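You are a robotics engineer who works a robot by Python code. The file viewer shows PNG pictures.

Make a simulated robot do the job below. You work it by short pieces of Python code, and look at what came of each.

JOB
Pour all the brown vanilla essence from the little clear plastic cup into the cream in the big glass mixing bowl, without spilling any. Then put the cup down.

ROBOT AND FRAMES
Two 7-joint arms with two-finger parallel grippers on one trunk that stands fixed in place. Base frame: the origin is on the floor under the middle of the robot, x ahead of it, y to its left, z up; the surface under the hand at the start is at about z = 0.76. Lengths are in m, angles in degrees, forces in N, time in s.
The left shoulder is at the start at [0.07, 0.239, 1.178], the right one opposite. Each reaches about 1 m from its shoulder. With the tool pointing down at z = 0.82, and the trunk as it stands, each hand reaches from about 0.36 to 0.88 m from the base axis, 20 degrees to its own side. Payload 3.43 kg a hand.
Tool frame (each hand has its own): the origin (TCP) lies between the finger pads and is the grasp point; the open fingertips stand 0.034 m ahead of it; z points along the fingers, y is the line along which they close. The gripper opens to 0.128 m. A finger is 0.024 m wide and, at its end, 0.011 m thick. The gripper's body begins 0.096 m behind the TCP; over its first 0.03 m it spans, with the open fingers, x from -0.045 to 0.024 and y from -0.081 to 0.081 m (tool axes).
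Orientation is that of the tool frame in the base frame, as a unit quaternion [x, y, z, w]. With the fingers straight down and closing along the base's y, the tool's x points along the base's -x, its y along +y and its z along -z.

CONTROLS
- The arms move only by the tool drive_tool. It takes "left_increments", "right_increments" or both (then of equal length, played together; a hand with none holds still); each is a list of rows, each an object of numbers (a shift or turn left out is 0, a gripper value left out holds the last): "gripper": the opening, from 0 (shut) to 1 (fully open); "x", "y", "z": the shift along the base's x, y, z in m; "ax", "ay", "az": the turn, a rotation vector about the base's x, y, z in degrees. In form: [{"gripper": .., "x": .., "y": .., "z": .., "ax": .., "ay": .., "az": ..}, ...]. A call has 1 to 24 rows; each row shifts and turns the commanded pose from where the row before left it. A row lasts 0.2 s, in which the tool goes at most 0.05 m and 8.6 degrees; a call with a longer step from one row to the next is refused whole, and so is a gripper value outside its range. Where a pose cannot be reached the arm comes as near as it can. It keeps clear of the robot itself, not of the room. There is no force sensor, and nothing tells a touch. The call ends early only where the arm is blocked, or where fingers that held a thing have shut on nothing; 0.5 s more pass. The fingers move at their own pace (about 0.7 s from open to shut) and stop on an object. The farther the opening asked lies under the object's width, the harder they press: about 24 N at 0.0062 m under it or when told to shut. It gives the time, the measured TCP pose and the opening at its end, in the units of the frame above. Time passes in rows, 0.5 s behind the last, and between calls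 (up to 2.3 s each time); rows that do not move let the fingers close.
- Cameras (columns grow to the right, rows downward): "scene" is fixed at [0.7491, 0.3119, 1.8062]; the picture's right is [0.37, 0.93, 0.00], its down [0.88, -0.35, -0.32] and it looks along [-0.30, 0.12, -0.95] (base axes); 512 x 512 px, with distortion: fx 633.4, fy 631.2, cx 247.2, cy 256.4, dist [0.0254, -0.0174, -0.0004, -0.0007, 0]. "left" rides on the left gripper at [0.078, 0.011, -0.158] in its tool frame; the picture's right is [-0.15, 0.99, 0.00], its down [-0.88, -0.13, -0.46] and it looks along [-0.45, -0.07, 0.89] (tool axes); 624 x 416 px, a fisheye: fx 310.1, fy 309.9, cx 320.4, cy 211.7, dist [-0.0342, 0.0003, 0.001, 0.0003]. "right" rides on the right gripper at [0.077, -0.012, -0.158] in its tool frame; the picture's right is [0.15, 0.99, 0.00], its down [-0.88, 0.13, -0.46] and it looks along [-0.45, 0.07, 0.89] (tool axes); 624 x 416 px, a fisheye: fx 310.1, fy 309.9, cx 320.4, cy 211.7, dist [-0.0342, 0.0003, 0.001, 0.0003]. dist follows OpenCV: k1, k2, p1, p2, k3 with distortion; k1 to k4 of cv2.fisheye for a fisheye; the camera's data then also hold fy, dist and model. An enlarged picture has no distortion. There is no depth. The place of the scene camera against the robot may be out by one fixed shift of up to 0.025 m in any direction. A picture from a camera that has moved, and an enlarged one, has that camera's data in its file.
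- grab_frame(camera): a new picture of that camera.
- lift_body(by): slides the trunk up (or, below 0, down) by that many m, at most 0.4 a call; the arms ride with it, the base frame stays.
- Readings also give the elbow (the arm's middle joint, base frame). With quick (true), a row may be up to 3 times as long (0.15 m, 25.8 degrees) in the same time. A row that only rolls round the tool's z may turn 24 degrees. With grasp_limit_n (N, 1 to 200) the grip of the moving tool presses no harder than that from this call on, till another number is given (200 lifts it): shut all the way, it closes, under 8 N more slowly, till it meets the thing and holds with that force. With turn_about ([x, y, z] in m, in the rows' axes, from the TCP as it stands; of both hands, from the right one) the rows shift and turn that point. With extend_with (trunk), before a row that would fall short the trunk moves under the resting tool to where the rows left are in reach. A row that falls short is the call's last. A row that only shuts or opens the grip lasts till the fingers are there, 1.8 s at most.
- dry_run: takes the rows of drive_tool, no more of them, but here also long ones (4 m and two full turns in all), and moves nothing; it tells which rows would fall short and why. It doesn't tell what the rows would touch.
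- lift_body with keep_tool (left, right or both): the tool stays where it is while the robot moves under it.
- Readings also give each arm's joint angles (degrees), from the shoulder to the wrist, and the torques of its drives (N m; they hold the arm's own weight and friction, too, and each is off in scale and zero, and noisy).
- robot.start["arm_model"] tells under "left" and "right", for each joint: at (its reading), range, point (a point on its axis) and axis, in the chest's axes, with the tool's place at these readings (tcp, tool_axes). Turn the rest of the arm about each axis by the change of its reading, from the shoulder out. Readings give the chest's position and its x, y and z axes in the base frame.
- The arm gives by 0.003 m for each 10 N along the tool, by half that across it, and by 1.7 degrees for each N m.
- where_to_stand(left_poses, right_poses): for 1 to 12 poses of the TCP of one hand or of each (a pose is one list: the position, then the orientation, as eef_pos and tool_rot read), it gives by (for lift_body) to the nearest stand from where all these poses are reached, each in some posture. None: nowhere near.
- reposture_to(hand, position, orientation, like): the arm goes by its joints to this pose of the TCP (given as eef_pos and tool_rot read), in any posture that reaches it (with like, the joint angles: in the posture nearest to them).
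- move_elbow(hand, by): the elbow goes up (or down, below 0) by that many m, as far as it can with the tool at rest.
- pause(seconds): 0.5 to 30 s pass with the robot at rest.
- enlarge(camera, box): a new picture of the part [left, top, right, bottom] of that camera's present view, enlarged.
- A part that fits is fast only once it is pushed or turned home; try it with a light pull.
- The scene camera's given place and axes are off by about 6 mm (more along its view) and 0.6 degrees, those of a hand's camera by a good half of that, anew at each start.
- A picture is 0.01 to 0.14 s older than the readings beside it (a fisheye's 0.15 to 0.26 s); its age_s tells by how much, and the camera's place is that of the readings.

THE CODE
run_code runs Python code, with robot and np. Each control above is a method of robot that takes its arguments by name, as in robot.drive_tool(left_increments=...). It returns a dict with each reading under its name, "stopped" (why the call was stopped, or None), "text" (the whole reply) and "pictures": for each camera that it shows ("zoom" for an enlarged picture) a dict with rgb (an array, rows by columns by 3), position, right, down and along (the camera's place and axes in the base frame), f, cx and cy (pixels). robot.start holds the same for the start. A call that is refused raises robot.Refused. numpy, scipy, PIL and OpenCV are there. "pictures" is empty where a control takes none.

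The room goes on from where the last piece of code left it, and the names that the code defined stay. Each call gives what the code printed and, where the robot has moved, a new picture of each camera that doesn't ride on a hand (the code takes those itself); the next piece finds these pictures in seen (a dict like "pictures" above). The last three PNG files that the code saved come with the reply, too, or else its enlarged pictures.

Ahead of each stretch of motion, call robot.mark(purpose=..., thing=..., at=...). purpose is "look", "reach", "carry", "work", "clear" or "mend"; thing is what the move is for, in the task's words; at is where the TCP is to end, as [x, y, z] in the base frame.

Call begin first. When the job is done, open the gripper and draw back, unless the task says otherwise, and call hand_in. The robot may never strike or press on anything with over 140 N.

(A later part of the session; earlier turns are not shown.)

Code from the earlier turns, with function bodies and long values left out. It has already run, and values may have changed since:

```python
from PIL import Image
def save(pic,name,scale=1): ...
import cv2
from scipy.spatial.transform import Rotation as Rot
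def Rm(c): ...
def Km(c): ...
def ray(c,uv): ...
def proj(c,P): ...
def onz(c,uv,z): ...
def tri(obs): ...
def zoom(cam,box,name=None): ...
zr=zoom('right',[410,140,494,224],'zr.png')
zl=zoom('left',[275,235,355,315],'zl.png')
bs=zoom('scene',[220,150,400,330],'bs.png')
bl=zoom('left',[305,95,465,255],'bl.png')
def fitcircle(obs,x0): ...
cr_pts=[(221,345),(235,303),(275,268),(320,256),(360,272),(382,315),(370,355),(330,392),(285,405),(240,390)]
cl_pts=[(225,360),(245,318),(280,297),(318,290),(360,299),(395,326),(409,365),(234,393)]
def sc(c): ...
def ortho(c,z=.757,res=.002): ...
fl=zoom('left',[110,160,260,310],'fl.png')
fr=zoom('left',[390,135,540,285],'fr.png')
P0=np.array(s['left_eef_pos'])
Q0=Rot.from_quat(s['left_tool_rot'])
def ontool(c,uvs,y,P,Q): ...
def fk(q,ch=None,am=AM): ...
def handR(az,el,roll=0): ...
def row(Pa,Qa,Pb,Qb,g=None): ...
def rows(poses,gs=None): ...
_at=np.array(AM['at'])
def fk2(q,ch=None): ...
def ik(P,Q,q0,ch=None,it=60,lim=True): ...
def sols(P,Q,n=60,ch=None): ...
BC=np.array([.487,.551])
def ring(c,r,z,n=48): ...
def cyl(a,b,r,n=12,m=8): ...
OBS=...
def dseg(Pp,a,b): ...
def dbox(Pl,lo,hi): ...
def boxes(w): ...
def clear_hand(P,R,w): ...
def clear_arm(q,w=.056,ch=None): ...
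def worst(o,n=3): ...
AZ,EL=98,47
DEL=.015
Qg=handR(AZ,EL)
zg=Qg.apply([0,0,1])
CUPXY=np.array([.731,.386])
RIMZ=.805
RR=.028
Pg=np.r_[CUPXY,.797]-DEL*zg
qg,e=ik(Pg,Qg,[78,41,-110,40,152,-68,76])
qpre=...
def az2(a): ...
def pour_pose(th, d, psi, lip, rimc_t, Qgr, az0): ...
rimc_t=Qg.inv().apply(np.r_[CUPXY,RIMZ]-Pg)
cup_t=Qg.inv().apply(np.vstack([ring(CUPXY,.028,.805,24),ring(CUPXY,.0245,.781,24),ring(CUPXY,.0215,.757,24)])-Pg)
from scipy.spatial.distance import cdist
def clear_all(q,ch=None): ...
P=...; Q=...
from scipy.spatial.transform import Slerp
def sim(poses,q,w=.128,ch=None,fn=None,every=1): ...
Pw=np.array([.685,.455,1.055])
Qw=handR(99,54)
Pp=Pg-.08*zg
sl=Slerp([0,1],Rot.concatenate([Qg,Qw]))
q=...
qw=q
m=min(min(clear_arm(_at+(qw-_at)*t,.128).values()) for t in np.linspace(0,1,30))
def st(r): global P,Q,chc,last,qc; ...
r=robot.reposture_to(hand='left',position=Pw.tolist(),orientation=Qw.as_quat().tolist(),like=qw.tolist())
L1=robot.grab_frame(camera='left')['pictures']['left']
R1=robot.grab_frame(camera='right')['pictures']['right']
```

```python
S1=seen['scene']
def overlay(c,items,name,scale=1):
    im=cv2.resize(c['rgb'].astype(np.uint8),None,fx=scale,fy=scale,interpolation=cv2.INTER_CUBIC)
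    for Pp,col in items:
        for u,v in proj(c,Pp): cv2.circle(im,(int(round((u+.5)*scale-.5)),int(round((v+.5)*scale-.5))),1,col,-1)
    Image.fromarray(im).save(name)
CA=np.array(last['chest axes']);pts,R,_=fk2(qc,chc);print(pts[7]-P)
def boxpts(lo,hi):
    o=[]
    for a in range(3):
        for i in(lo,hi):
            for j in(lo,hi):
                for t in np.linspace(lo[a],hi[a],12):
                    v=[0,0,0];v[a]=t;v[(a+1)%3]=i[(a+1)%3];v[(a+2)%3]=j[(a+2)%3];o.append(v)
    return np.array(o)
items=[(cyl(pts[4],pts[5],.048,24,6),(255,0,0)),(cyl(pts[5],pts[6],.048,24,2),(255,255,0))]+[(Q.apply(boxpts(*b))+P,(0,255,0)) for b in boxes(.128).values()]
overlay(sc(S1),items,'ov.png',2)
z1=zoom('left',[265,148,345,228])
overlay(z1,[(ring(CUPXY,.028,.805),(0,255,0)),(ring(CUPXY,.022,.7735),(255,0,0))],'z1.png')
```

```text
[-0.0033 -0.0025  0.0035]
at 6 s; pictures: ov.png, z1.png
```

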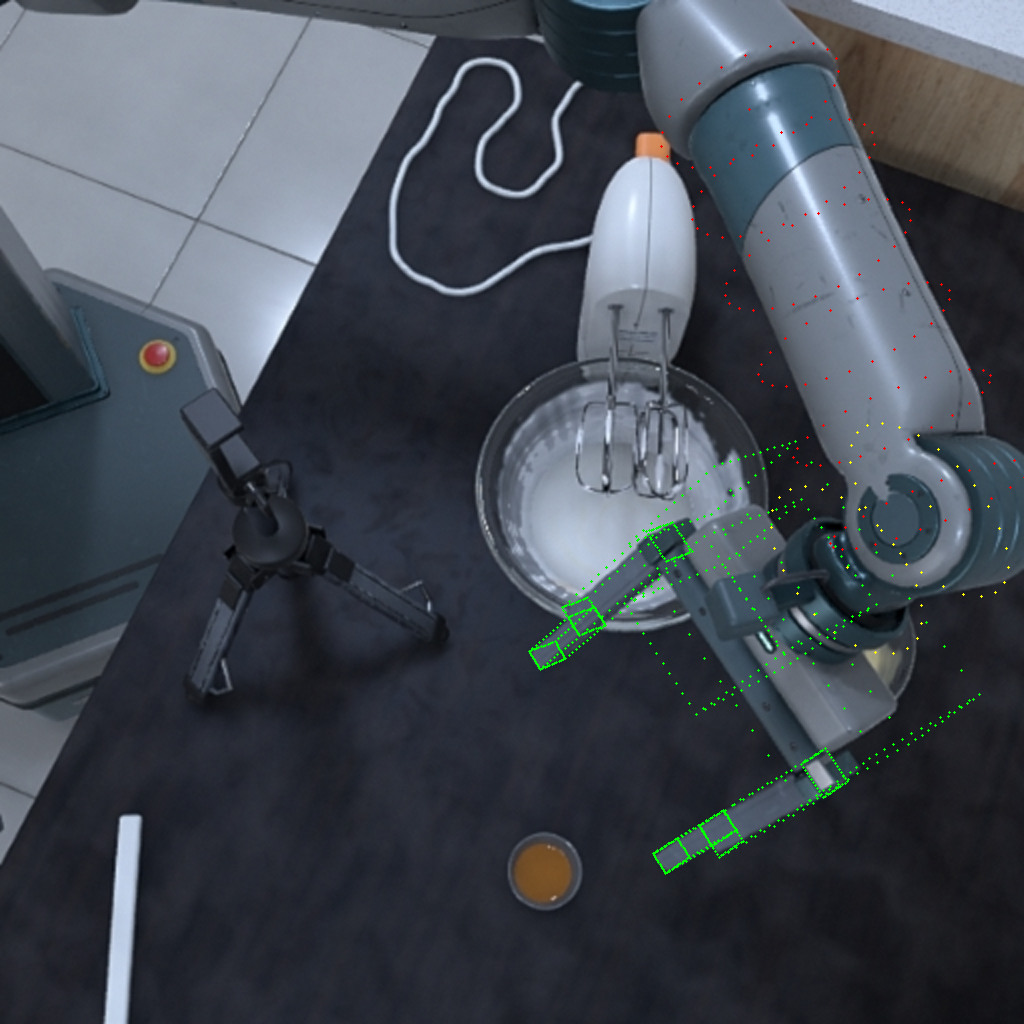

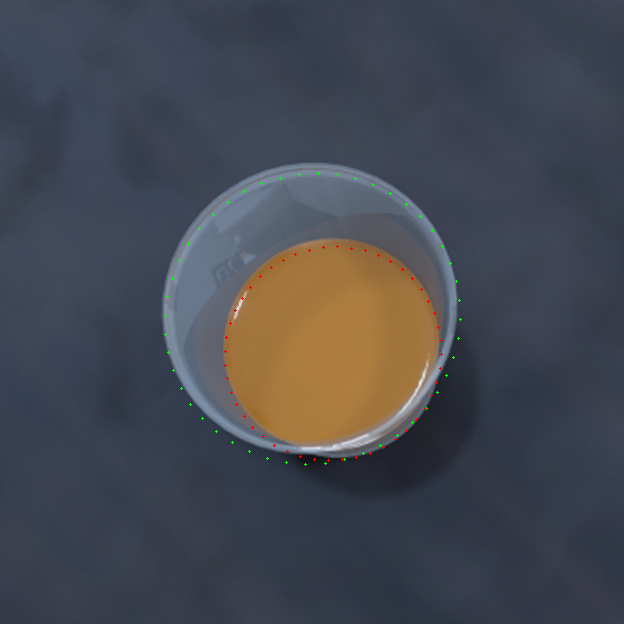

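```python
pts,R,axs=fk2(qc,chc);print('j6 axis',axs[5]);SG=-np.sign(axs[5][2])
_ca=clear_arm
def clear_arm(q,w=.056,ch=None):
    o=_ca(q,w,ch);pts,R,axs=fk2(q,ch)
    for k,Pp in OBS.items(): o[k+'/motor']=dseg(Pp,pts[5],pts[5]+SG*axs[5]*.08)-.042
    return o
def ease(n):
    t=np.linspace(0,1,n+1);return t*t*(3-2*t)
def line(Pa,Qa,Pb,Qb,n):
    sl=Slerp([0,1],Rot.concatenate([Qa,Qb]));return [(Pa+(np.array(Pb)-Pa)*t,sl(t)) for t in ease(n)]
CUPXY=np.array([.7313,.385]);Pg=np.r_[CUPXY,.797]-DEL*zg
Pp=Pg-.035*zg+[0,0,.025]
ps=line(P,Q,Pp,Qg,9);gs=list(np.linspace(1,.7,10))
sim(ps+[(Pg,Qg)],qc,.1,chc,every=2)
rw=rows(ps,gs);d=robot.dry_run(left_increments=rw+[row(Pp,Qg,Pg,Qg)]);print(d['text'])
if 'row' not in d.get('left hand would fall short','') or 'no row' in d['text']:
    r=robot.drive_tool(left_increments=rw);st(r)
    L2=robot.grab_frame(camera='left')['pictures']['left'];save(L2,'l2.png',2)
    u,v=proj(L2,[np.r_[CUPXY,.79]])[0];z2=zoom('left',[int(u-60),int(v-60),int(u+60),int(v+60)],'z2.png')
```

```text
j6 axis [-0.0545 -0.8138  0.5786]
0 [0.6847 0.4547 1.0545] [ 107.   56. -110.   61.  136.  -83.   99.] 0.0001 [0.3263 0.5786 1.243 ] bowl/f+ 0.170 beaters/f+ 0.178
2 [0.69   0.4502 1.0298] [ 104.   56. -110.   61.  137.  -81.   98.] 0.0 [0.3316 0.5766 1.2311] bowl/f+ 0.151 beaters/body 0.169
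4 [0.7022 0.4397 0.9728] [  97.   54. -109.   58.  140.  -77.   93.] 0.0 [0.3462 0.5682 1.2018] bowl/f+ 0.117 bowl/F+ 0.128
6 [0.7157 0.4281 0.9094] [  89.   51. -107.   52.  143.  -74.   87.] 0.0 [0.366  0.5511 1.1646] bowl/body 0.092 bowl/F+ 0.093
8 [0.7251 0.42   0.8653] [  84.   47. -106.   46.  146.  -73.   82.] 0.0 [0.3818 0.5325 1.1346] bowl/body 0.054 bowl/F+ 0.080
10 [0.7299 0.3951 0.808 ] [  78.   44. -105.   43.  148.  -70.   79.] 0.0001 [0.3943 0.5112 1.101 ] bowl/body 0.037 spoon/motor 0.058
every row is in reach
t 8.1 stopped None P [0.7248 0.4196 0.8604] Q [0.704, -0.609, 0.278, 0.238] w 0.09 
 q [  81.6   48.6 -100.2   48.3  141.6  -73.1   84. ] elbow [0.375, 0.5411, 1.1294] chest [0.0062 0.0028 1.1772] tq [25.1, 2.06, 6.38, -1.77, 1.09, -0.1, -0.08]
at 8 s; pictures: scene, l2.png, z2.png
```

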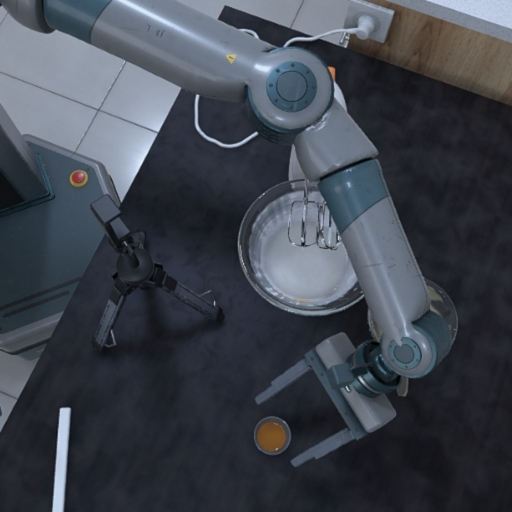

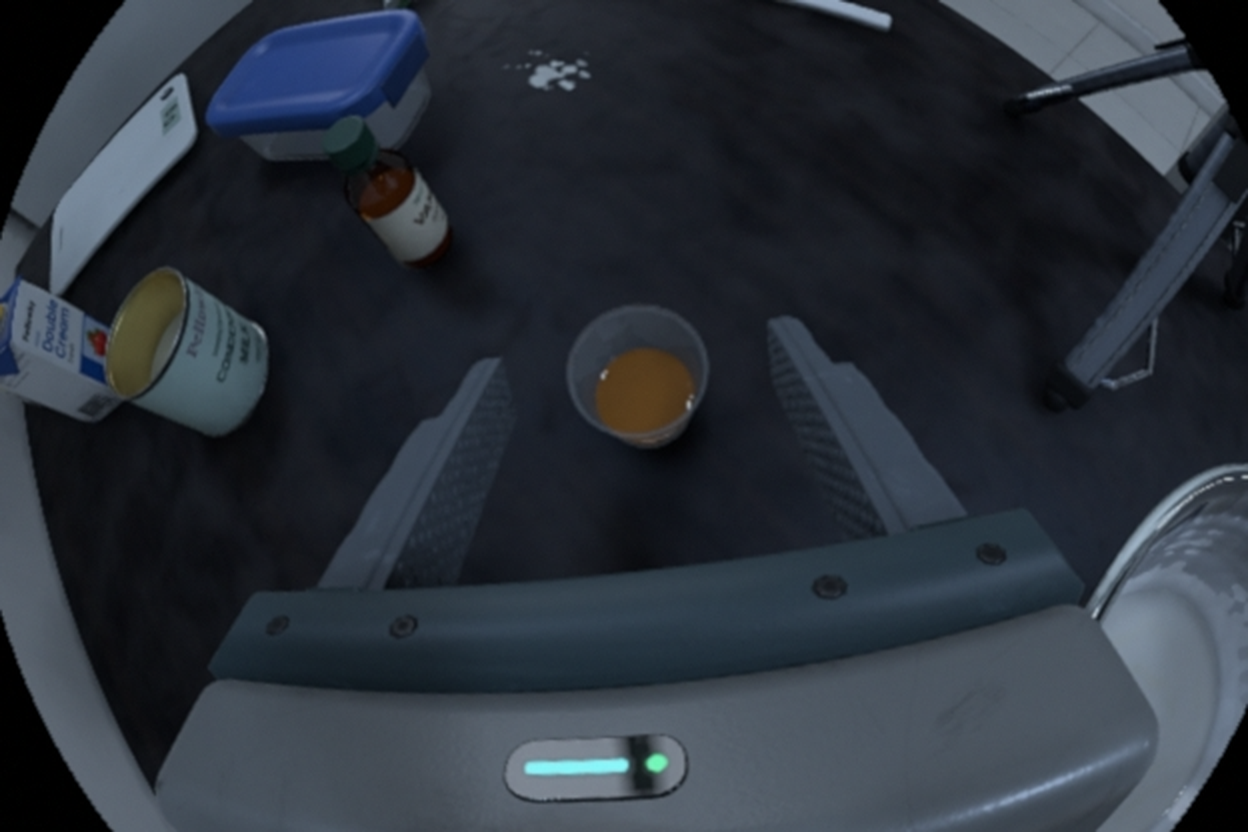

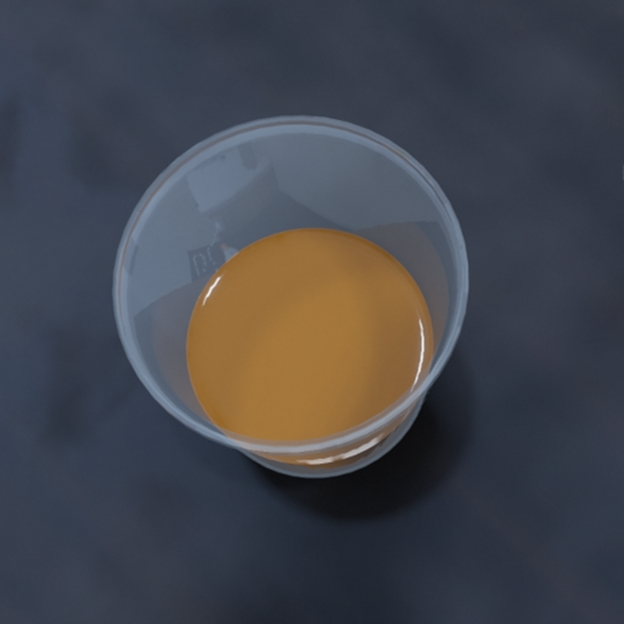

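```python
c1=[(163,315),(180,243),(235,183),(313,162),(390,183),(440,235),(458,305),(438,380),(385,437),(308,456),(235,437),(182,385)]
c2=[(113,290),(133,213),(200,142),(298,115),(385,138),(445,196),(469,280),(445,365),(380,428),(288,454),(200,433),(135,370)]
print(fitcircle([(z1,c1),(z2,c2)],[.73,.386,.8,.03]))
print(fitcircle([(z1,c1),(z2,c2),(zr,cr_pts),(zl,cl_pts)],[.73,.386,.8,.03]))
print(fitcircle([(z2,c2),(zr,cr_pts)],[.73,.386,.8,.03]))
print(fitcircle([(z2,c2),(zl,cl_pts)],[.73,.386,.8,.03]))
# fingertip corner check of the hand camera
for c,uvs,y in((fl,[(514,133),(543,220)],-.064),(fr,[(72,152),(71,245)],.064)):
    d=Q0.inv().apply(ray(c,uvs));o=Q0.inv().apply(c['position']-P0);print(o+d*((.034-o[2])/d[:,2:3]))
zf=zoom('left',[225,110,415,300])
overlay(zf,[(Q.apply(boxpts((-.012,sg*.045,-.05),(.012,sg*.056,.034)))+P,(0,255,0)) for sg in(1,-1)],'zf.png')
zs2=zoom('scene',[240,370,360,490])
overlay(sc(zs2),[(Q.apply(boxpts((-.012,sg*.045,-.05),(.012,sg*.056,.034)))+P,(0,255,0)) for sg in(1,-1)]+[(ring(CUPXY,.028,.805),(255,0,0))],'zs2.png')
```

```text
(array([0.733 , 0.3831, 0.8017, 0.0283]), np.float64(0.0016242496332718667))
(array([0.7318, 0.3849, 0.8057, 0.028 ]), np.float64(0.0023325711119643044))
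(array([0.7321, 0.3847, 0.8061, 0.0279]), np.float64(0.00243974065981932))
(array([0.7336, 0.3844, 0.8034, 0.028 ]), np.float64(0.0013959252589494722))
[[ 0.0121 -0.0653  0.034 ]
 [-0.0099 -0.065   0.034 ]]
[[ 0.012   0.0618  0.034 ]
 [-0.0097  0.0614  0.034 ]]
at 8 s; pictures: zf.png, zs2.png
```

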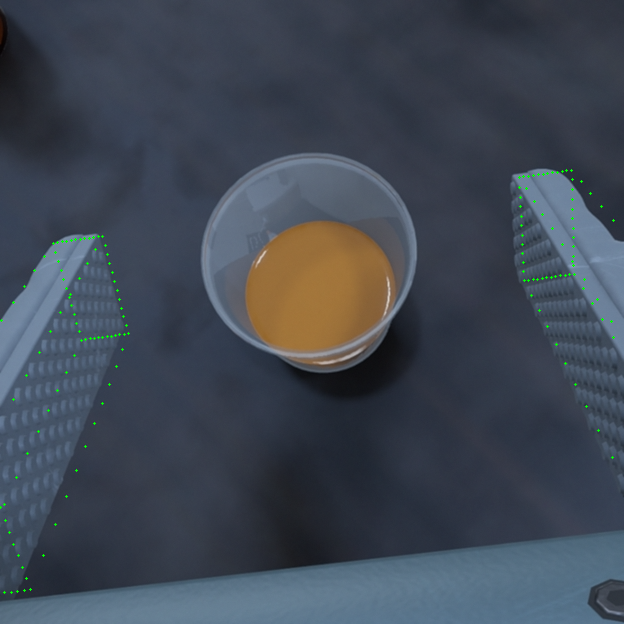

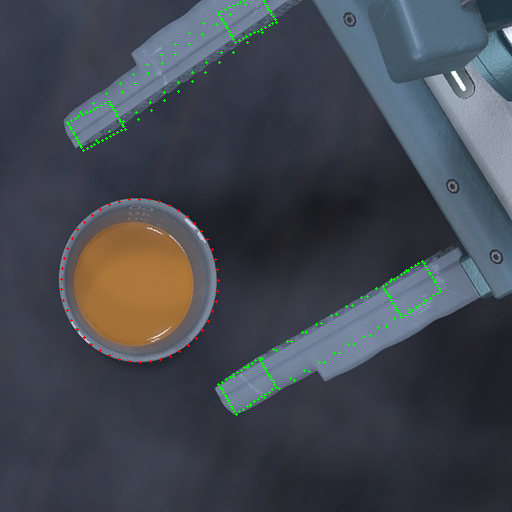

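```python
CUPXY=np.array([.7313,.3848]);RIMZ=.804;Pg=np.r_[CUPXY,.795]-DEL*zg
ps=line(Pp,Qg,Pg,Qg,5);gs=[.7,.68,.65,.62,.59,.56]
rw=rows(ps,gs)+[{'gripper':0.0}]
r=robot.drive_tool(left_increments=rw,grasp_limit_n=8);st(r)
L3=robot.grab_frame(camera='left')['pictures']['left'];save(L3,'l3.png',2)
z3=zoom('left',[245,125,395,275],'z3.png')
zr3=zoom('right',[410,135,520,245],'zr3.png')
```

```text
t 11.2 stopped None P [0.7289 0.3964 0.8062] Q [0.705, -0.607, 0.277, 0.24] w 0.054 
 q [ 75.9  45.3 -98.   45.5 141.5 -69.9  81.9] elbow [0.3835, 0.5213, 1.0937] chest [0.0059 0.0024 1.1772] tq [24.21, 4.46, 5.77, -1.52, 0.49, -0.05, 0.05]
at 11 s; pictures: scene, l3.png, z3.png, zr3.png
```

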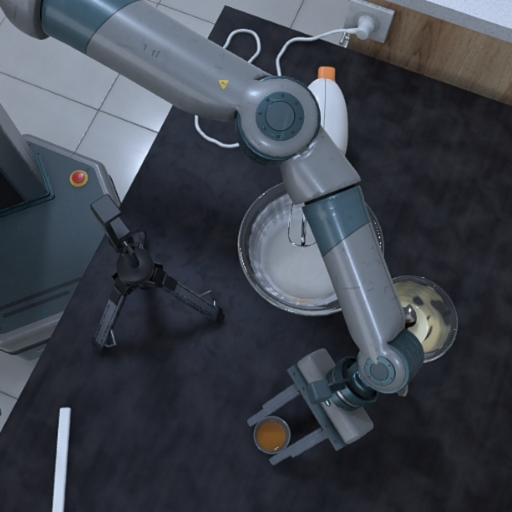

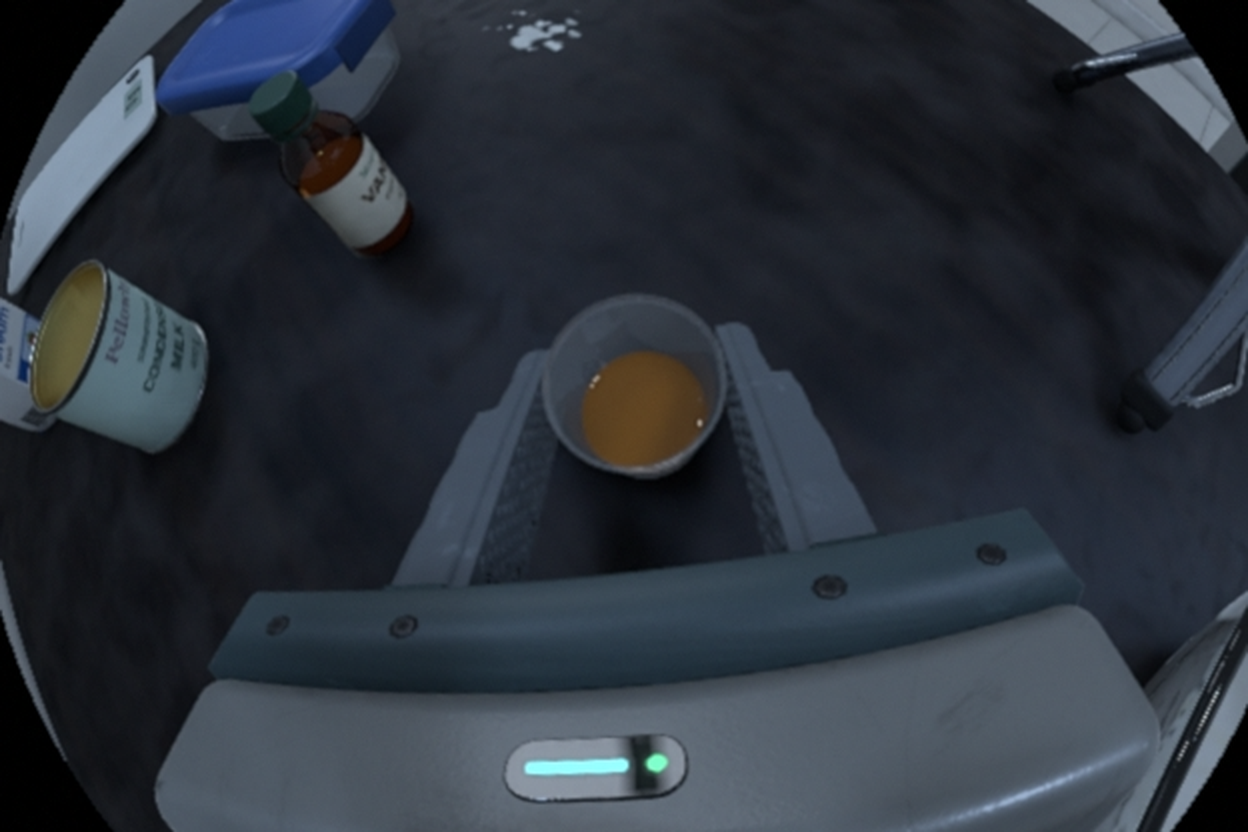

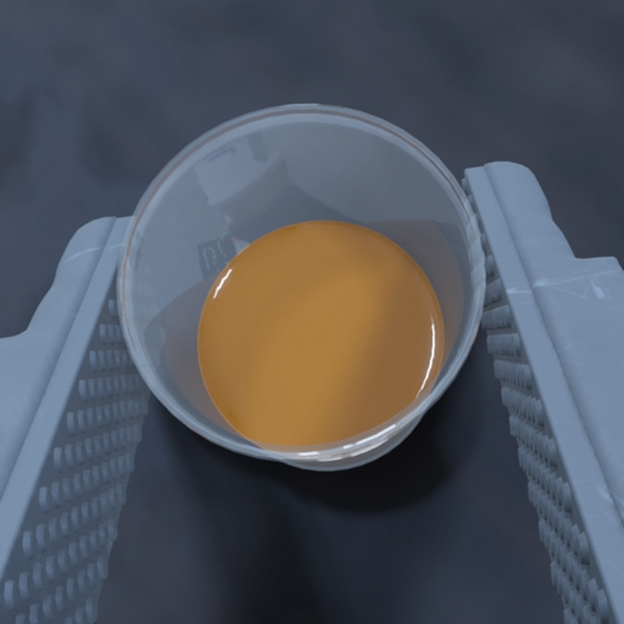

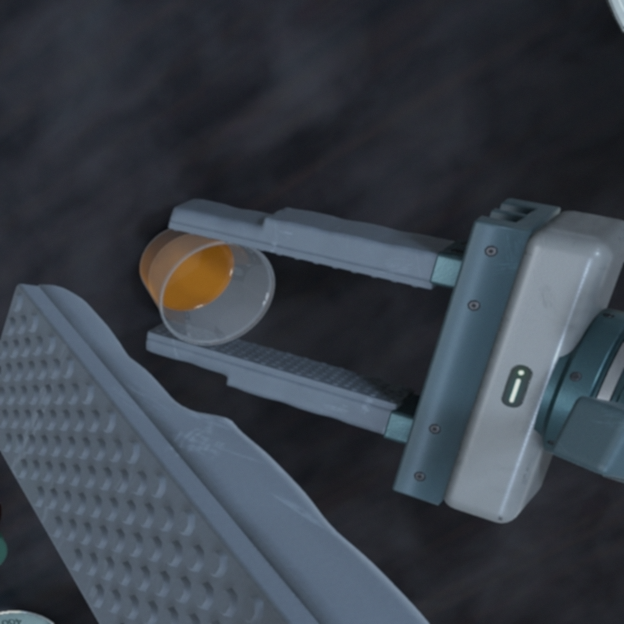

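```python
Pgr,Qgr=P.copy(),Q
def boxes(w): return {'f+':((-.012,w/2,0),(.012,w/2+.014,.034)),'f-':((-.012,-w/2-.014,0),(.012,-w/2,.034)),
 'F+':((-.012,w/2,-.096),(.012,w/2+.022,.003)),'F-':((-.012,-w/2-.022,-.096),(.012,-w/2,.003)),
 'body':((-.047,-.072,-.15),(.026,.072,-.096)),'cam':((.03,-.015,-.2),(.105,.035,-.14))}
rimc_t=Qgr.inv().apply(np.r_[CUPXY,RIMZ]-Pgr);print(rimc_t)
cup_t=Qgr.inv().apply(np.vstack([ring(CUPXY,.028,.804,24),ring(CUPXY,.0245,.78,24),ring(CUPXY,.0215,.756,24)])-Pgr)
cup_t[:,1]-=rimc_t[1];rimc_t[1]=0
up_t=Qgr.inv().apply([0,0,1])
from scipy.interpolate import PchipInterpolator as PC
def clear_pose(P,Q):
    o=clear_hand(P,Q.as_matrix(),.055);C=Q.apply(cup_t)+P
    for k,Pp in OBS.items():o[k+'/cup']=cdist(C,Pp).min()
    return o
def stream(lip,d):
    o=[]
    for v in(0,.15,.3):
        T=np.sqrt(2*(lip[2]-.789)/9.81);t=np.linspace(0,T,20)
        S=lip+np.outer(t*v,az2(d))-np.outer(4.905*t*t,[0,0,1])
        o.append('%.3f/%.3f'%(np.linalg.norm(S[-1,:2]-BC),cdist(S,OBS['beaters']).min()))
    return ' '.join(o)
KEY=np.array([[35,160,34,.531,.509,.906],[50,149,25,.530,.511,.903],[62,141,22,.530,.511,.901],[74,133,20,.530,.511,.903],[85,125,19,.530,.511,.909],[96,117,17,.530,.511,.918],[107,108,14,.530,.511,.928]])
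KF=PC(KEY[:,0],KEY[:,1:])
def pp(th):
    k=KF(th);return pour_pose(th,k[0],k[1],k[2:],rimc_t,Qgr,AZ)
q=qc.copy()
for P_,Q_ in line(P,Q,P+[0,0,.13],Q,3)+line(P+[0,0,.13],Q,*pp(35),8): q,e=ik(P_,Q_,q,chc)
for th in(35,42,50,56,62,68,74,80,85,90,96,102,107):
    P_,Q_=pp(th);q,e=ik(P_,Q_,q,chc);k=KF(th);h=-Q_.apply([0,0,1])
    print(th,P_,np.round(q),'haz %.0f el %.0f'%(np.degrees(np.arctan2(h[1],h[0])),np.degrees(np.arcsin(h[2]))),worst(clear_all(q,chc)),'|',stream(k[2:],k[0]))
```

```text
[ 0.0071 -0.0007  0.0097]
35 [0.5612 0.5051 0.9295] [ 92.  67. -98.  79. 114. -90.  18.] haz 64 el 67 bowl/cup 0.014 beaters/F+ 0.029 beaters/f+ 0.032 | 0.061/0.037 0.041/0.026 0.026/0.016
42 [0.5572 0.504  0.9318] [ 92.  70. -97.  85. 111. -87.  10.] haz 73 el 70 bowl/cup 0.016 beaters/F+ 0.032 bowl/f+ 0.035 | 0.059/0.035 0.038/0.025 0.021/0.015
50 [0.5525 0.5034 0.934 ] [ 92.  74. -95.  90. 110. -82.   0.] haz 88 el 70 bowl/cup 0.018 bowl/f+ 0.033 beaters/F+ 0.035 | 0.059/0.035 0.037/0.025 0.017/0.015
56 [0.549  0.5035 0.9351] [ 90.  76. -94.  92. 111. -78.  -7.] haz 98 el 68 bowl/cup 0.020 bowl/f+ 0.034 beaters/cup 0.036 | 0.059/0.035 0.036/0.025 0.015/0.016
62 [0.5455 0.5042 0.9364] [ 89.  79. -93.  93. 113. -74. -15.] haz 104 el 64 bowl/cup 0.023 beaters/cup 0.034 bowl/f+ 0.035 | 0.059/0.035 0.036/0.026 0.014/0.017
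68 [0.5421 0.5056 0.9386] [ 88.  81. -93.  93. 117. -71. -24.] haz 108 el 60 bowl/cup 0.028 beaters/cup 0.032 beaters/F+ 0.035 | 0.059/0.035 0.036/0.026 0.013/0.017
74 [0.5389 0.5075 0.9412] [ 86.  83. -92.  92. 122. -69. -34.] haz 109 el 55 beaters/cup 0.030 beaters/F+ 0.034 beaters/F- 0.034 | 0.059/0.035 0.036/0.026 0.014/0.017
80 [0.536  0.5099 0.9447] [ 84.  83. -92.  90. 129. -69. -45.] haz 108 el 49 beaters/cup 0.028 beaters/F- 0.030 beaters/f- 0.030 | 0.059/0.035 0.036/0.026 0.015/0.018
85 [0.5339 0.5123 0.9482] [ 83.  83. -92.  87. 135. -70. -54.] haz 106 el 45 beaters/cup 0.025 beaters/f- 0.028 beaters/F- 0.028 | 0.059/0.035 0.036/0.025 0.016/0.017
90 [0.5321 0.5149 0.952 ] [ 81.  83. -91.  84. 141. -72. -63.] haz 105 el 40 beaters/cup 0.023 beaters/f- 0.026 beaters/F- 0.026 | 0.059/0.035 0.036/0.025 0.018/0.016
96 [0.5303 0.5182 0.9568] [ 79.  82. -91.  80. 147. -75. -73.] haz 103 el 35 beaters/cup 0.022 beaters/f- 0.026 beaters/F- 0.027 | 0.059/0.035 0.037/0.025 0.021/0.015
102 [0.5291 0.5218 0.9614] [ 78.  81. -91.  75. 154. -80. -82.] haz 100 el 29 beaters/cup 0.020 beaters/f- 0.026 beaters/F- 0.028 | 0.059/0.035 0.038/0.026 0.025/0.016
107 [0.5286 0.5249 0.9651] [ 76.  79. -91.  70. 158. -86. -89.] haz 97 el 25 beaters/cup 0.020 beaters/f- 0.027 beaters/F- 0.028 | 0.059/0.035 0.039/0.026 0.029/0.017
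at 11 s; pictures: none, as the robot has not moved
```

```python
KEY=np.array([[32,163,37,.530,.511,.914],[50,149,25,.529,.513,.906],[62,141,22,.529,.513,.901],[74,133,20,.530,.513,.902],[85,125,19,.530,.512,.909],[96,117,17,.531,.512,.918],[107,108,14,.531,.511,.929]])
KF=PC(KEY[:,0],KEY[:,1:])
def sm(t): t=np.clip(t,0,1);return t*t*(3-2*t)
def bez(c,t):
    c=[np.array(x,float) for x in c]
    while len(c)>1:c=[a+(b-a)*t for a,b in zip(c[:-1],c[1:])]
    return c[0]
Pe,Qe=pp(32);sl=Slerp([0,1],Rot.concatenate([Qg,Qe]))
ctrl=[Pg,Pg+[0,0,.16],np.array([.655,.44,.96]),Pe]
ps=[(bez(ctrl,t),sl(sm((t-.25)/.75))) for t in ease(21)]
q=qc.copy();mn=1
for i,(P_,Q_) in enumerate(ps):
    q,e=ik(P_,Q_,q,chc);o=clear_all(q,chc);mn=min(mn,min(o.values()))
    print(i,P_,'tilt %.0f'%np.degrees(np.arccos(np.clip(Q_.apply(up_t)[2],-1,1))),np.round(q),worst(o,2))
rw=rows(ps);print(max(np.linalg.norm([w['ax'],w['ay'],w['az']]) for w in rw),max(np.linalg.norm([w['x'],w['y'],w['z']]) for w in rw))
d=robot.dry_run(left_increments=rw);print(d['text'])
d2=robot.dry_run(left_increments=rows(ps[::3]+[pp(t) for t in np.linspace(38,107,14)]));print(d2['text'])
if mn>.015 and 'every row' in d['text'] and 'every row' in d2['text']:
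    robot.mark(purpose='carry',thing='little clear plastic cup of vanilla essence',at=[float(v) for v in Pe])
    r=robot.drive_tool(left_increments=rw);st(r);print(Pe,Qe.as_quat())
    L4=robot.grab_frame(camera='left')['pictures']['left'];save(L4,'l4.png',2)
    z4=zoom('left',[245,125,395,275],'z4.png')
    zr4=zoom('right',[490,50,624,184],'zr4.png')
```

```text
0 [0.7299 0.3949 0.806 ] tilt 0 [ 75.  44. -98.  43. 142. -71.  81.] bowl/body 0.045 spoon/motor 0.054
1 [0.7299 0.3949 0.8091] tilt 0 [ 76.  44. -98.  43. 142. -71.  81.] bowl/body 0.046 spoon/motor 0.057
2 [0.7297 0.395  0.8179] tilt 0 [ 77.  45. -98.  45. 141. -71.  82.] bowl/body 0.048 spoon/motor 0.064
3 [0.7292 0.3953 0.8311] tilt 0 [ 78.  46. -98.  46. 141. -71.  83.] bowl/body 0.053 spoon/motor 0.076
4 [0.7279 0.3961 0.8472] tilt 0 [ 80.  47. -99.  49. 141. -71.  85.] bowl/body 0.058 spoon/body 0.089
5 [0.7254 0.3976 0.8649] tilt 0 [ 81.  48. -99.  51. 140. -72.  87.] bowl/body 0.065 spoon/body 0.099
6 [0.7215 0.4001 0.8827] tilt 0 [ 83.  50. -99.  53. 140. -72.  88.] bowl/body 0.075 bowl/F+ 0.108
7 [0.7158 0.4036 0.8995] tilt 0 [ 85.  51. -99.  56. 139. -72.  90.] bowl/body 0.085 bowl/F+ 0.112
8 [0.7081 0.4085 0.9144] tilt 1 [ 86.  53. -99.  57. 139. -74.  89.] bowl/body 0.095 bowl/F+ 0.111
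9 [0.6985 0.4146 0.9268] tilt 3 [ 87.  53. -99.  58. 137. -77.  85.] bowl/body 0.104 bowl/F+ 0.105
10 [0.6871 0.422  0.9363] tilt 7 [ 88.  54. -98.  57. 136. -81.  77.] bowl/F+ 0.096 bowl/f+ 0.101
11 [0.674  0.4305 0.9429] tilt 11 [ 89.  54. -98.  58. 134. -85.  68.] bowl/F+ 0.086 bowl/f+ 0.086
12 [0.6598 0.4399 0.9469] tilt 16 [ 90.  54. -98.  58. 131. -88.  59.] bowl/f+ 0.071 bowl/F+ 0.077
13 [0.6447 0.45   0.9485] tilt 20 [ 91.  56. -98.  61. 127. -90.  49.] bowl/f+ 0.057 bowl/F+ 0.070
14 [0.6294 0.4605 0.9483] tilt 24 [ 91.  57. -98.  64. 124. -92.  41.] bowl/f+ 0.046 bowl/cup 0.057
15 [0.6144 0.4709 0.9468] tilt 27 [ 92.  59. -98.  67. 121. -92.  34.] bowl/f+ 0.038 bowl/cup 0.042
16 [0.6002 0.4809 0.9446] tilt 29 [ 92.  61. -98.  70. 119. -93.  29.] bowl/cup 0.030 bowl/f+ 0.035
17 [0.5875 0.49   0.942 ] tilt 31 [ 92.  63. -98.  73. 118. -92.  26.] bowl/cup 0.022 bowl/f+ 0.034
18 [0.5767 0.4977 0.9395] tilt 32 [ 92.  65. -98.  74. 117. -92.  24.] bowl/cup 0.019 bowl/f+ 0.037
19 [0.5684 0.5037 0.9375] tilt 32 [ 92.  66. -98.  76. 116. -92.  23.] bowl/cup 0.019 beaters/F+ 0.032
20 [0.5632 0.5076 0.9362] tilt 32 [ 92.  67. -98.  76. 116. -92.  22.] bowl/cup 0.021 beaters/F+ 0.025
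21 [0.5613 0.509  0.9357] tilt 32 [ 92.  67. -98.  77. 116. -92.  22.] bowl/cup 0.021 beaters/F+ 0.023
11.439375602058565 0.018548515801984165
every row is in reach
every row is in reach
Traceback (most recent call last):
  File "code18", line 20, in <module>
    r=robot.drive_tool(left_increments=rw);st(r);print(Pe,Qe.as_quat())
Refused: row 11 steps farther than a row can; nothing moved
at 11 s; pictures: scene
```

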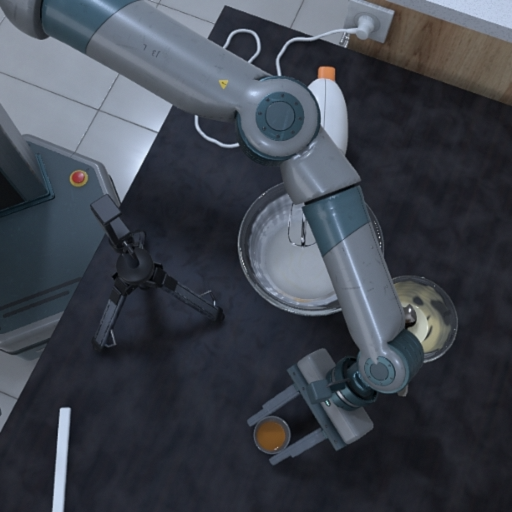

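```python
ctrl=[Pg,Pg+[0,0,.16],np.array([.645,.447,.972]),Pe]
N=24;u=np.linspace(0,1,N+1)
ps=[(bez(ctrl,sm(t)),sl(sm((t-.22)/.78))) for t in u]
q=qc.copy();mn=1
for i,(P_,Q_) in enumerate(ps):
    q,e=ik(P_,Q_,q,chc);o=clear_all(q,chc);mn=min(mn,min(o.values()))
rw=rows(ps);mx=max(np.linalg.norm([w['ax'],w['ay'],w['az']]) for w in rw);print(mn,mx)
d=robot.dry_run(left_increments=rw);print(d['text'])
if mn>.015 and mx<8.5 and 'every row' in d['text']:
    robot.mark(purpose='carry',thing='little clear plastic cup of vanilla essence',at=[float(v) for v in Pe])
    r=robot.drive_tool(left_increments=rw);st(r);print(Pe,Qe.as_quat())
    L4=robot.grab_frame(camera='left')['pictures']['left'];save(L4,'l4.png',2)
    z4=zoom('left',[245,125,395,275],'z4.png')
    zr4=zoom('right',[490,50,624,184],'zr4.png')
```

```text
0.02070569605703529 6.629233564594302
every row is in reach
t 16.4 stopped None P [0.5598 0.5074 0.9372] Q [-0.115, 0.969, -0.184, -0.12] w 0.054 
 q [ 90.6  67.4 -94.9  77.5 115.1 -92.9  23.3] elbow [0.2645, 0.6198, 1.1772] chest [0.0049 0.0028 1.1779] tq [18.7, -0.27, 8.64, -0.37, 0.67, -0.13, -0.09]
[0.5613 0.509  0.9357] [ 0.1135 -0.97    0.1793  0.1189]
at 16 s; pictures: scene, l4.png, z4.png, zr4.png
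```

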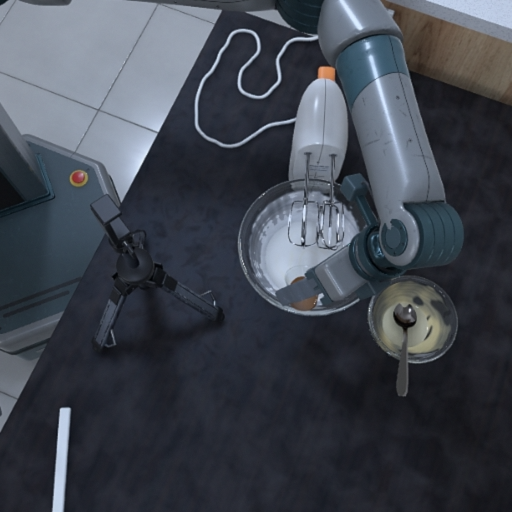

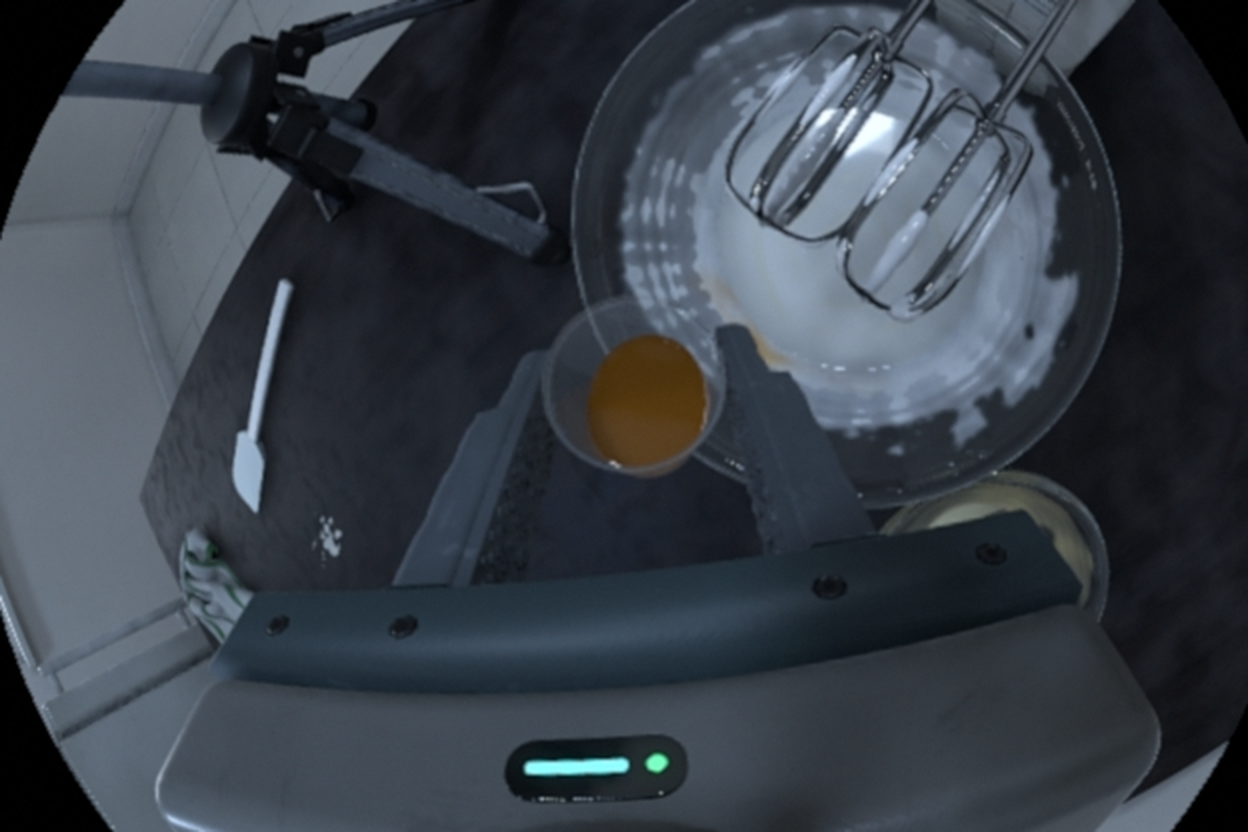

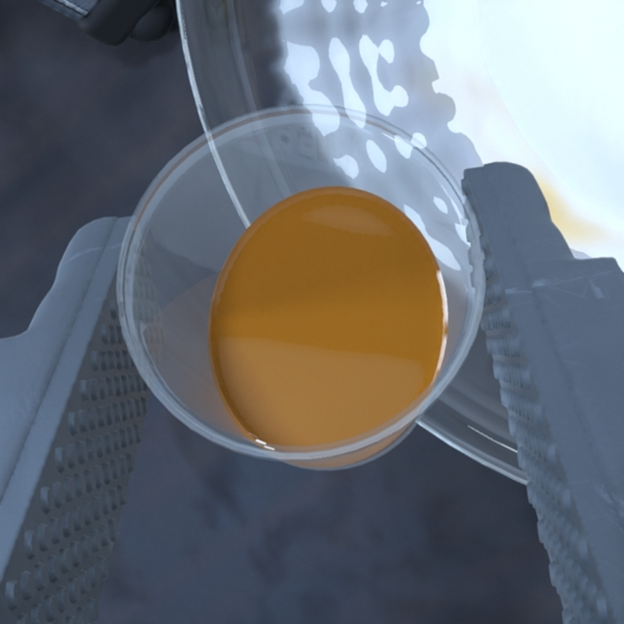

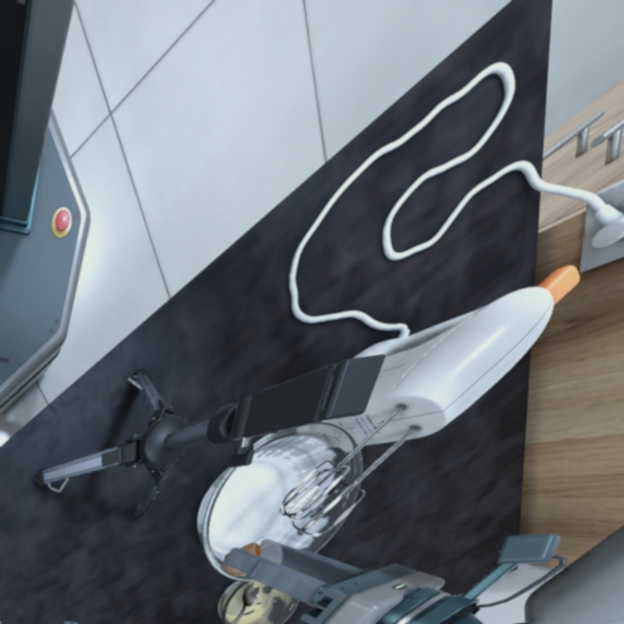

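```python
lip=KF(62)[2:]
drop=np.array([[lip[0],lip[1],z] for z in np.linspace(lip[2],.789,20)])
items=[(ring(BC,.1145,.8615,120),(0,255,0)),(ring(BC,.0695,.789,80),(255,0,0)),(OBS['beaters'],(255,255,0)),(Q.apply(cup_t)+P,(0,255,255)),(drop,(255,0,255))]
overlay(L4,items,'l4o.png',2)
zs4=zoom('scene',[220,150,400,330])
overlay(sc(zs4),items+[(Q.apply(boxpts(*boxes(.055)['cam']))+P,(255,128,0))],'zs4.png',2)
print(tri([(L4,(770/2,226/2)),(bl,(265,433)),(sc(bs),(237,275))]),tri([(L4,(868/2,305/2)),(bl,(333,452)),(sc(bs),(311,280))]))
```

```text
(array([0.5004, 0.5301, 0.9061]), [np.float64(0.0026602052036936285), np.float64(0.0010592371359546512), np.float64(0.002737833560648057)]) (array([0.5177, 0.5638, 0.904 ]), [np.float64(0.0036659226395846494), np.float64(0.002769004682595424), np.float64(0.0024054527690542627)])
at 16 s; pictures: l4o.png, zs4.png
```

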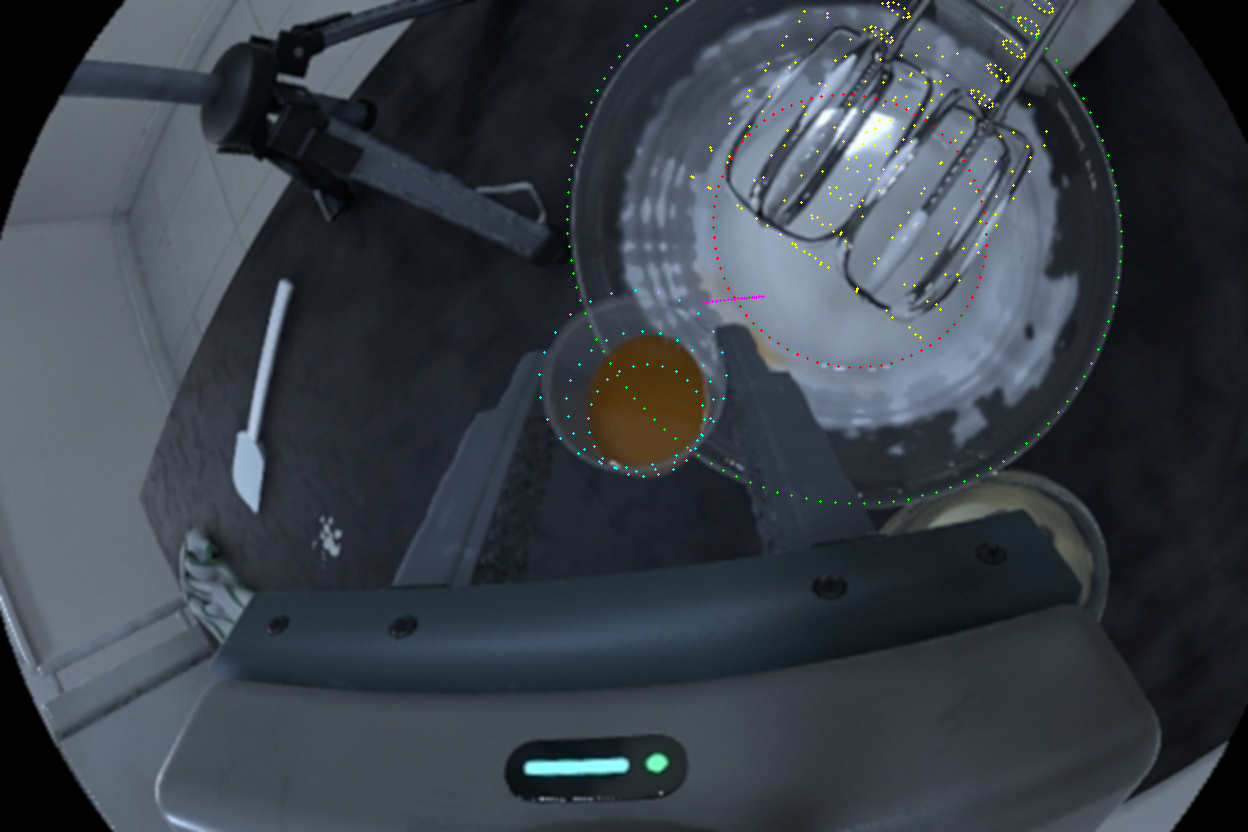

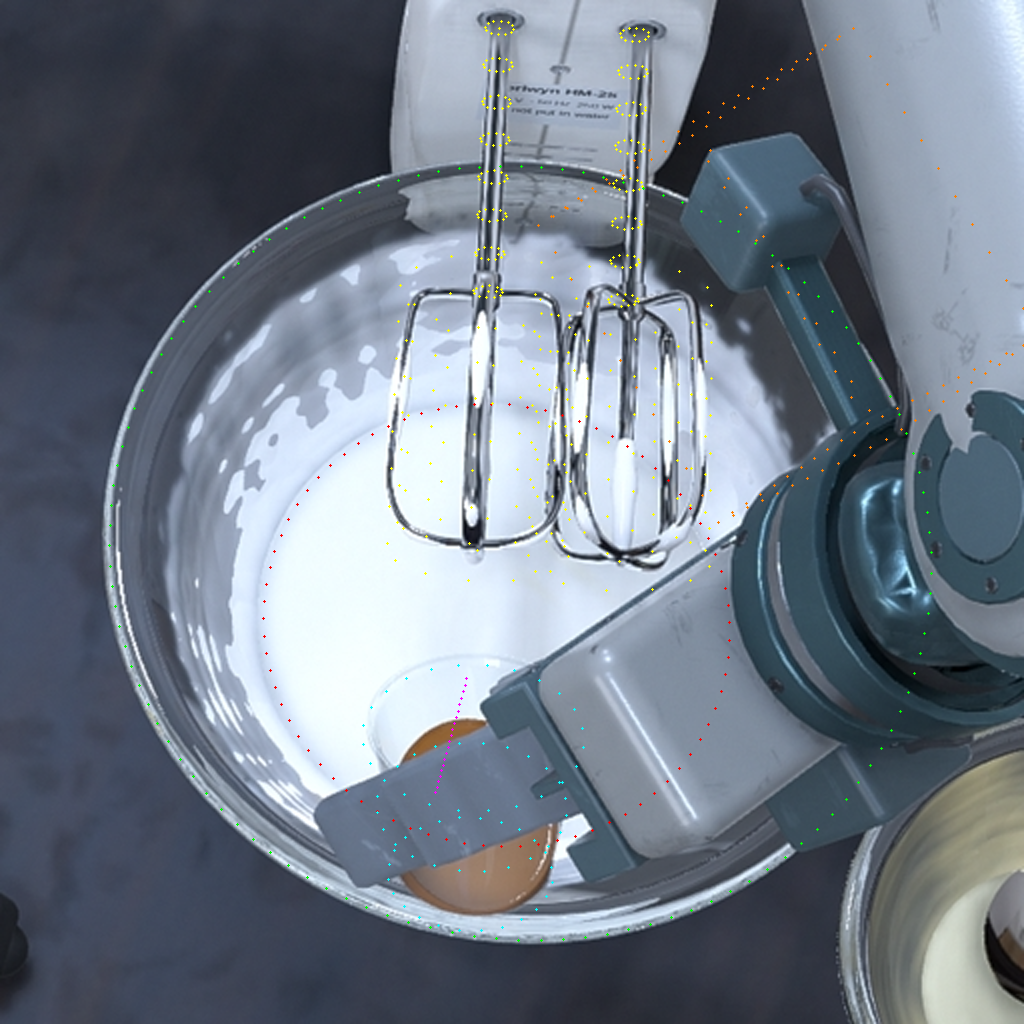

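```python
th=PC([0,1,4,18,22,24],[32,35,50,88,103,107])(np.arange(25))
ps=[pp(t) for t in th];rw=rows(ps)
mx=max(np.linalg.norm([w['ax'],w['ay'],w['az']]) for w in rw);mn=min(min(clear_pose(*p_).values()) for p_ in ps);print(mx,mn)
d=robot.dry_run(left_increments=rw);print(d['text'])
if mn>.015 and mx<8.5 and 'every row' in d['text']:
    robot.mark(purpose='work',thing='pour the vanilla essence into the cream in the big glass mixing bowl',at=[float(v) for v in ps[-1][0]])
    r=robot.drive_tool(left_increments=rw);st(r);print(ps[-1][0],ps[-1][1].as_quat())
    r=robot.pause(seconds=1.0)
    L5=robot.grab_frame(camera='left')['pictures']['left'];save(L5,'l5.png',2)
    z5=zoom('left',[245,110,395,260],'z5.png')
    zs5=zoom('scene',[220,160,400,340],'zs5.png')
```

```text
9.193346842569063 0.02028683736362376
every row is in reach
at 16 s; pictures: scene
```

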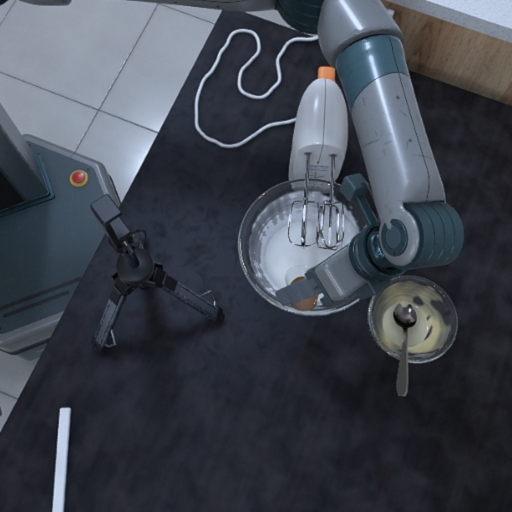

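```python
th=PC([0,1,5,18,22,24],[32,34.5,51,88,103,107])(np.arange(25))
ps=[pp(t) for t in th];rw=rows(ps)
mx=max(np.linalg.norm([w['ax'],w['ay'],w['az']]) for w in rw);mn=min(min(clear_pose(*p_).values()) for p_ in ps);print(mx,mn)
d=robot.dry_run(left_increments=rw);print(d['text'])
if mn>.015 and mx<8.5 and 'every row' in d['text']:
    robot.mark(purpose='work',thing='pour the vanilla essence into the cream in the big glass mixing bowl',at=[float(v) for v in ps[-1][0]])
    r=robot.drive_tool(left_increments=rw);st(r);print(ps[-1][0],ps[-1][1].as_quat())
    r=robot.pause(seconds=1.0)
    L5=robot.grab_frame(camera='left')['pictures']['left'];save(L5,'l5.png',2)
    z5=zoom('left',[245,110,395,260],'z5.png')
    zs5=zoom('scene',[220,160,400,340],'zs5.png')
```

```text
7.549143686254148 0.02028683736362376
every row is in reach
t 21.7 stopped None P [0.532  0.5245 0.967 ] Q [0.466, 0.699, -0.41, 0.354] w 0.054 
 q [ 71.   78.7 -84.3  70.2 156.7 -85.9 -87.7] elbow [0.18, 0.653, 1.1421] chest [0.0041 0.0037 1.1807] tq [13.11, 8.35, 8.7, -1.6, 1.35, -0.37, -0.06]
[0.5296 0.5249 0.9661] [-0.4673 -0.7005  0.4073 -0.3537]
at 23 s; pictures: scene, l5.png, z5.png, zs5.png
```

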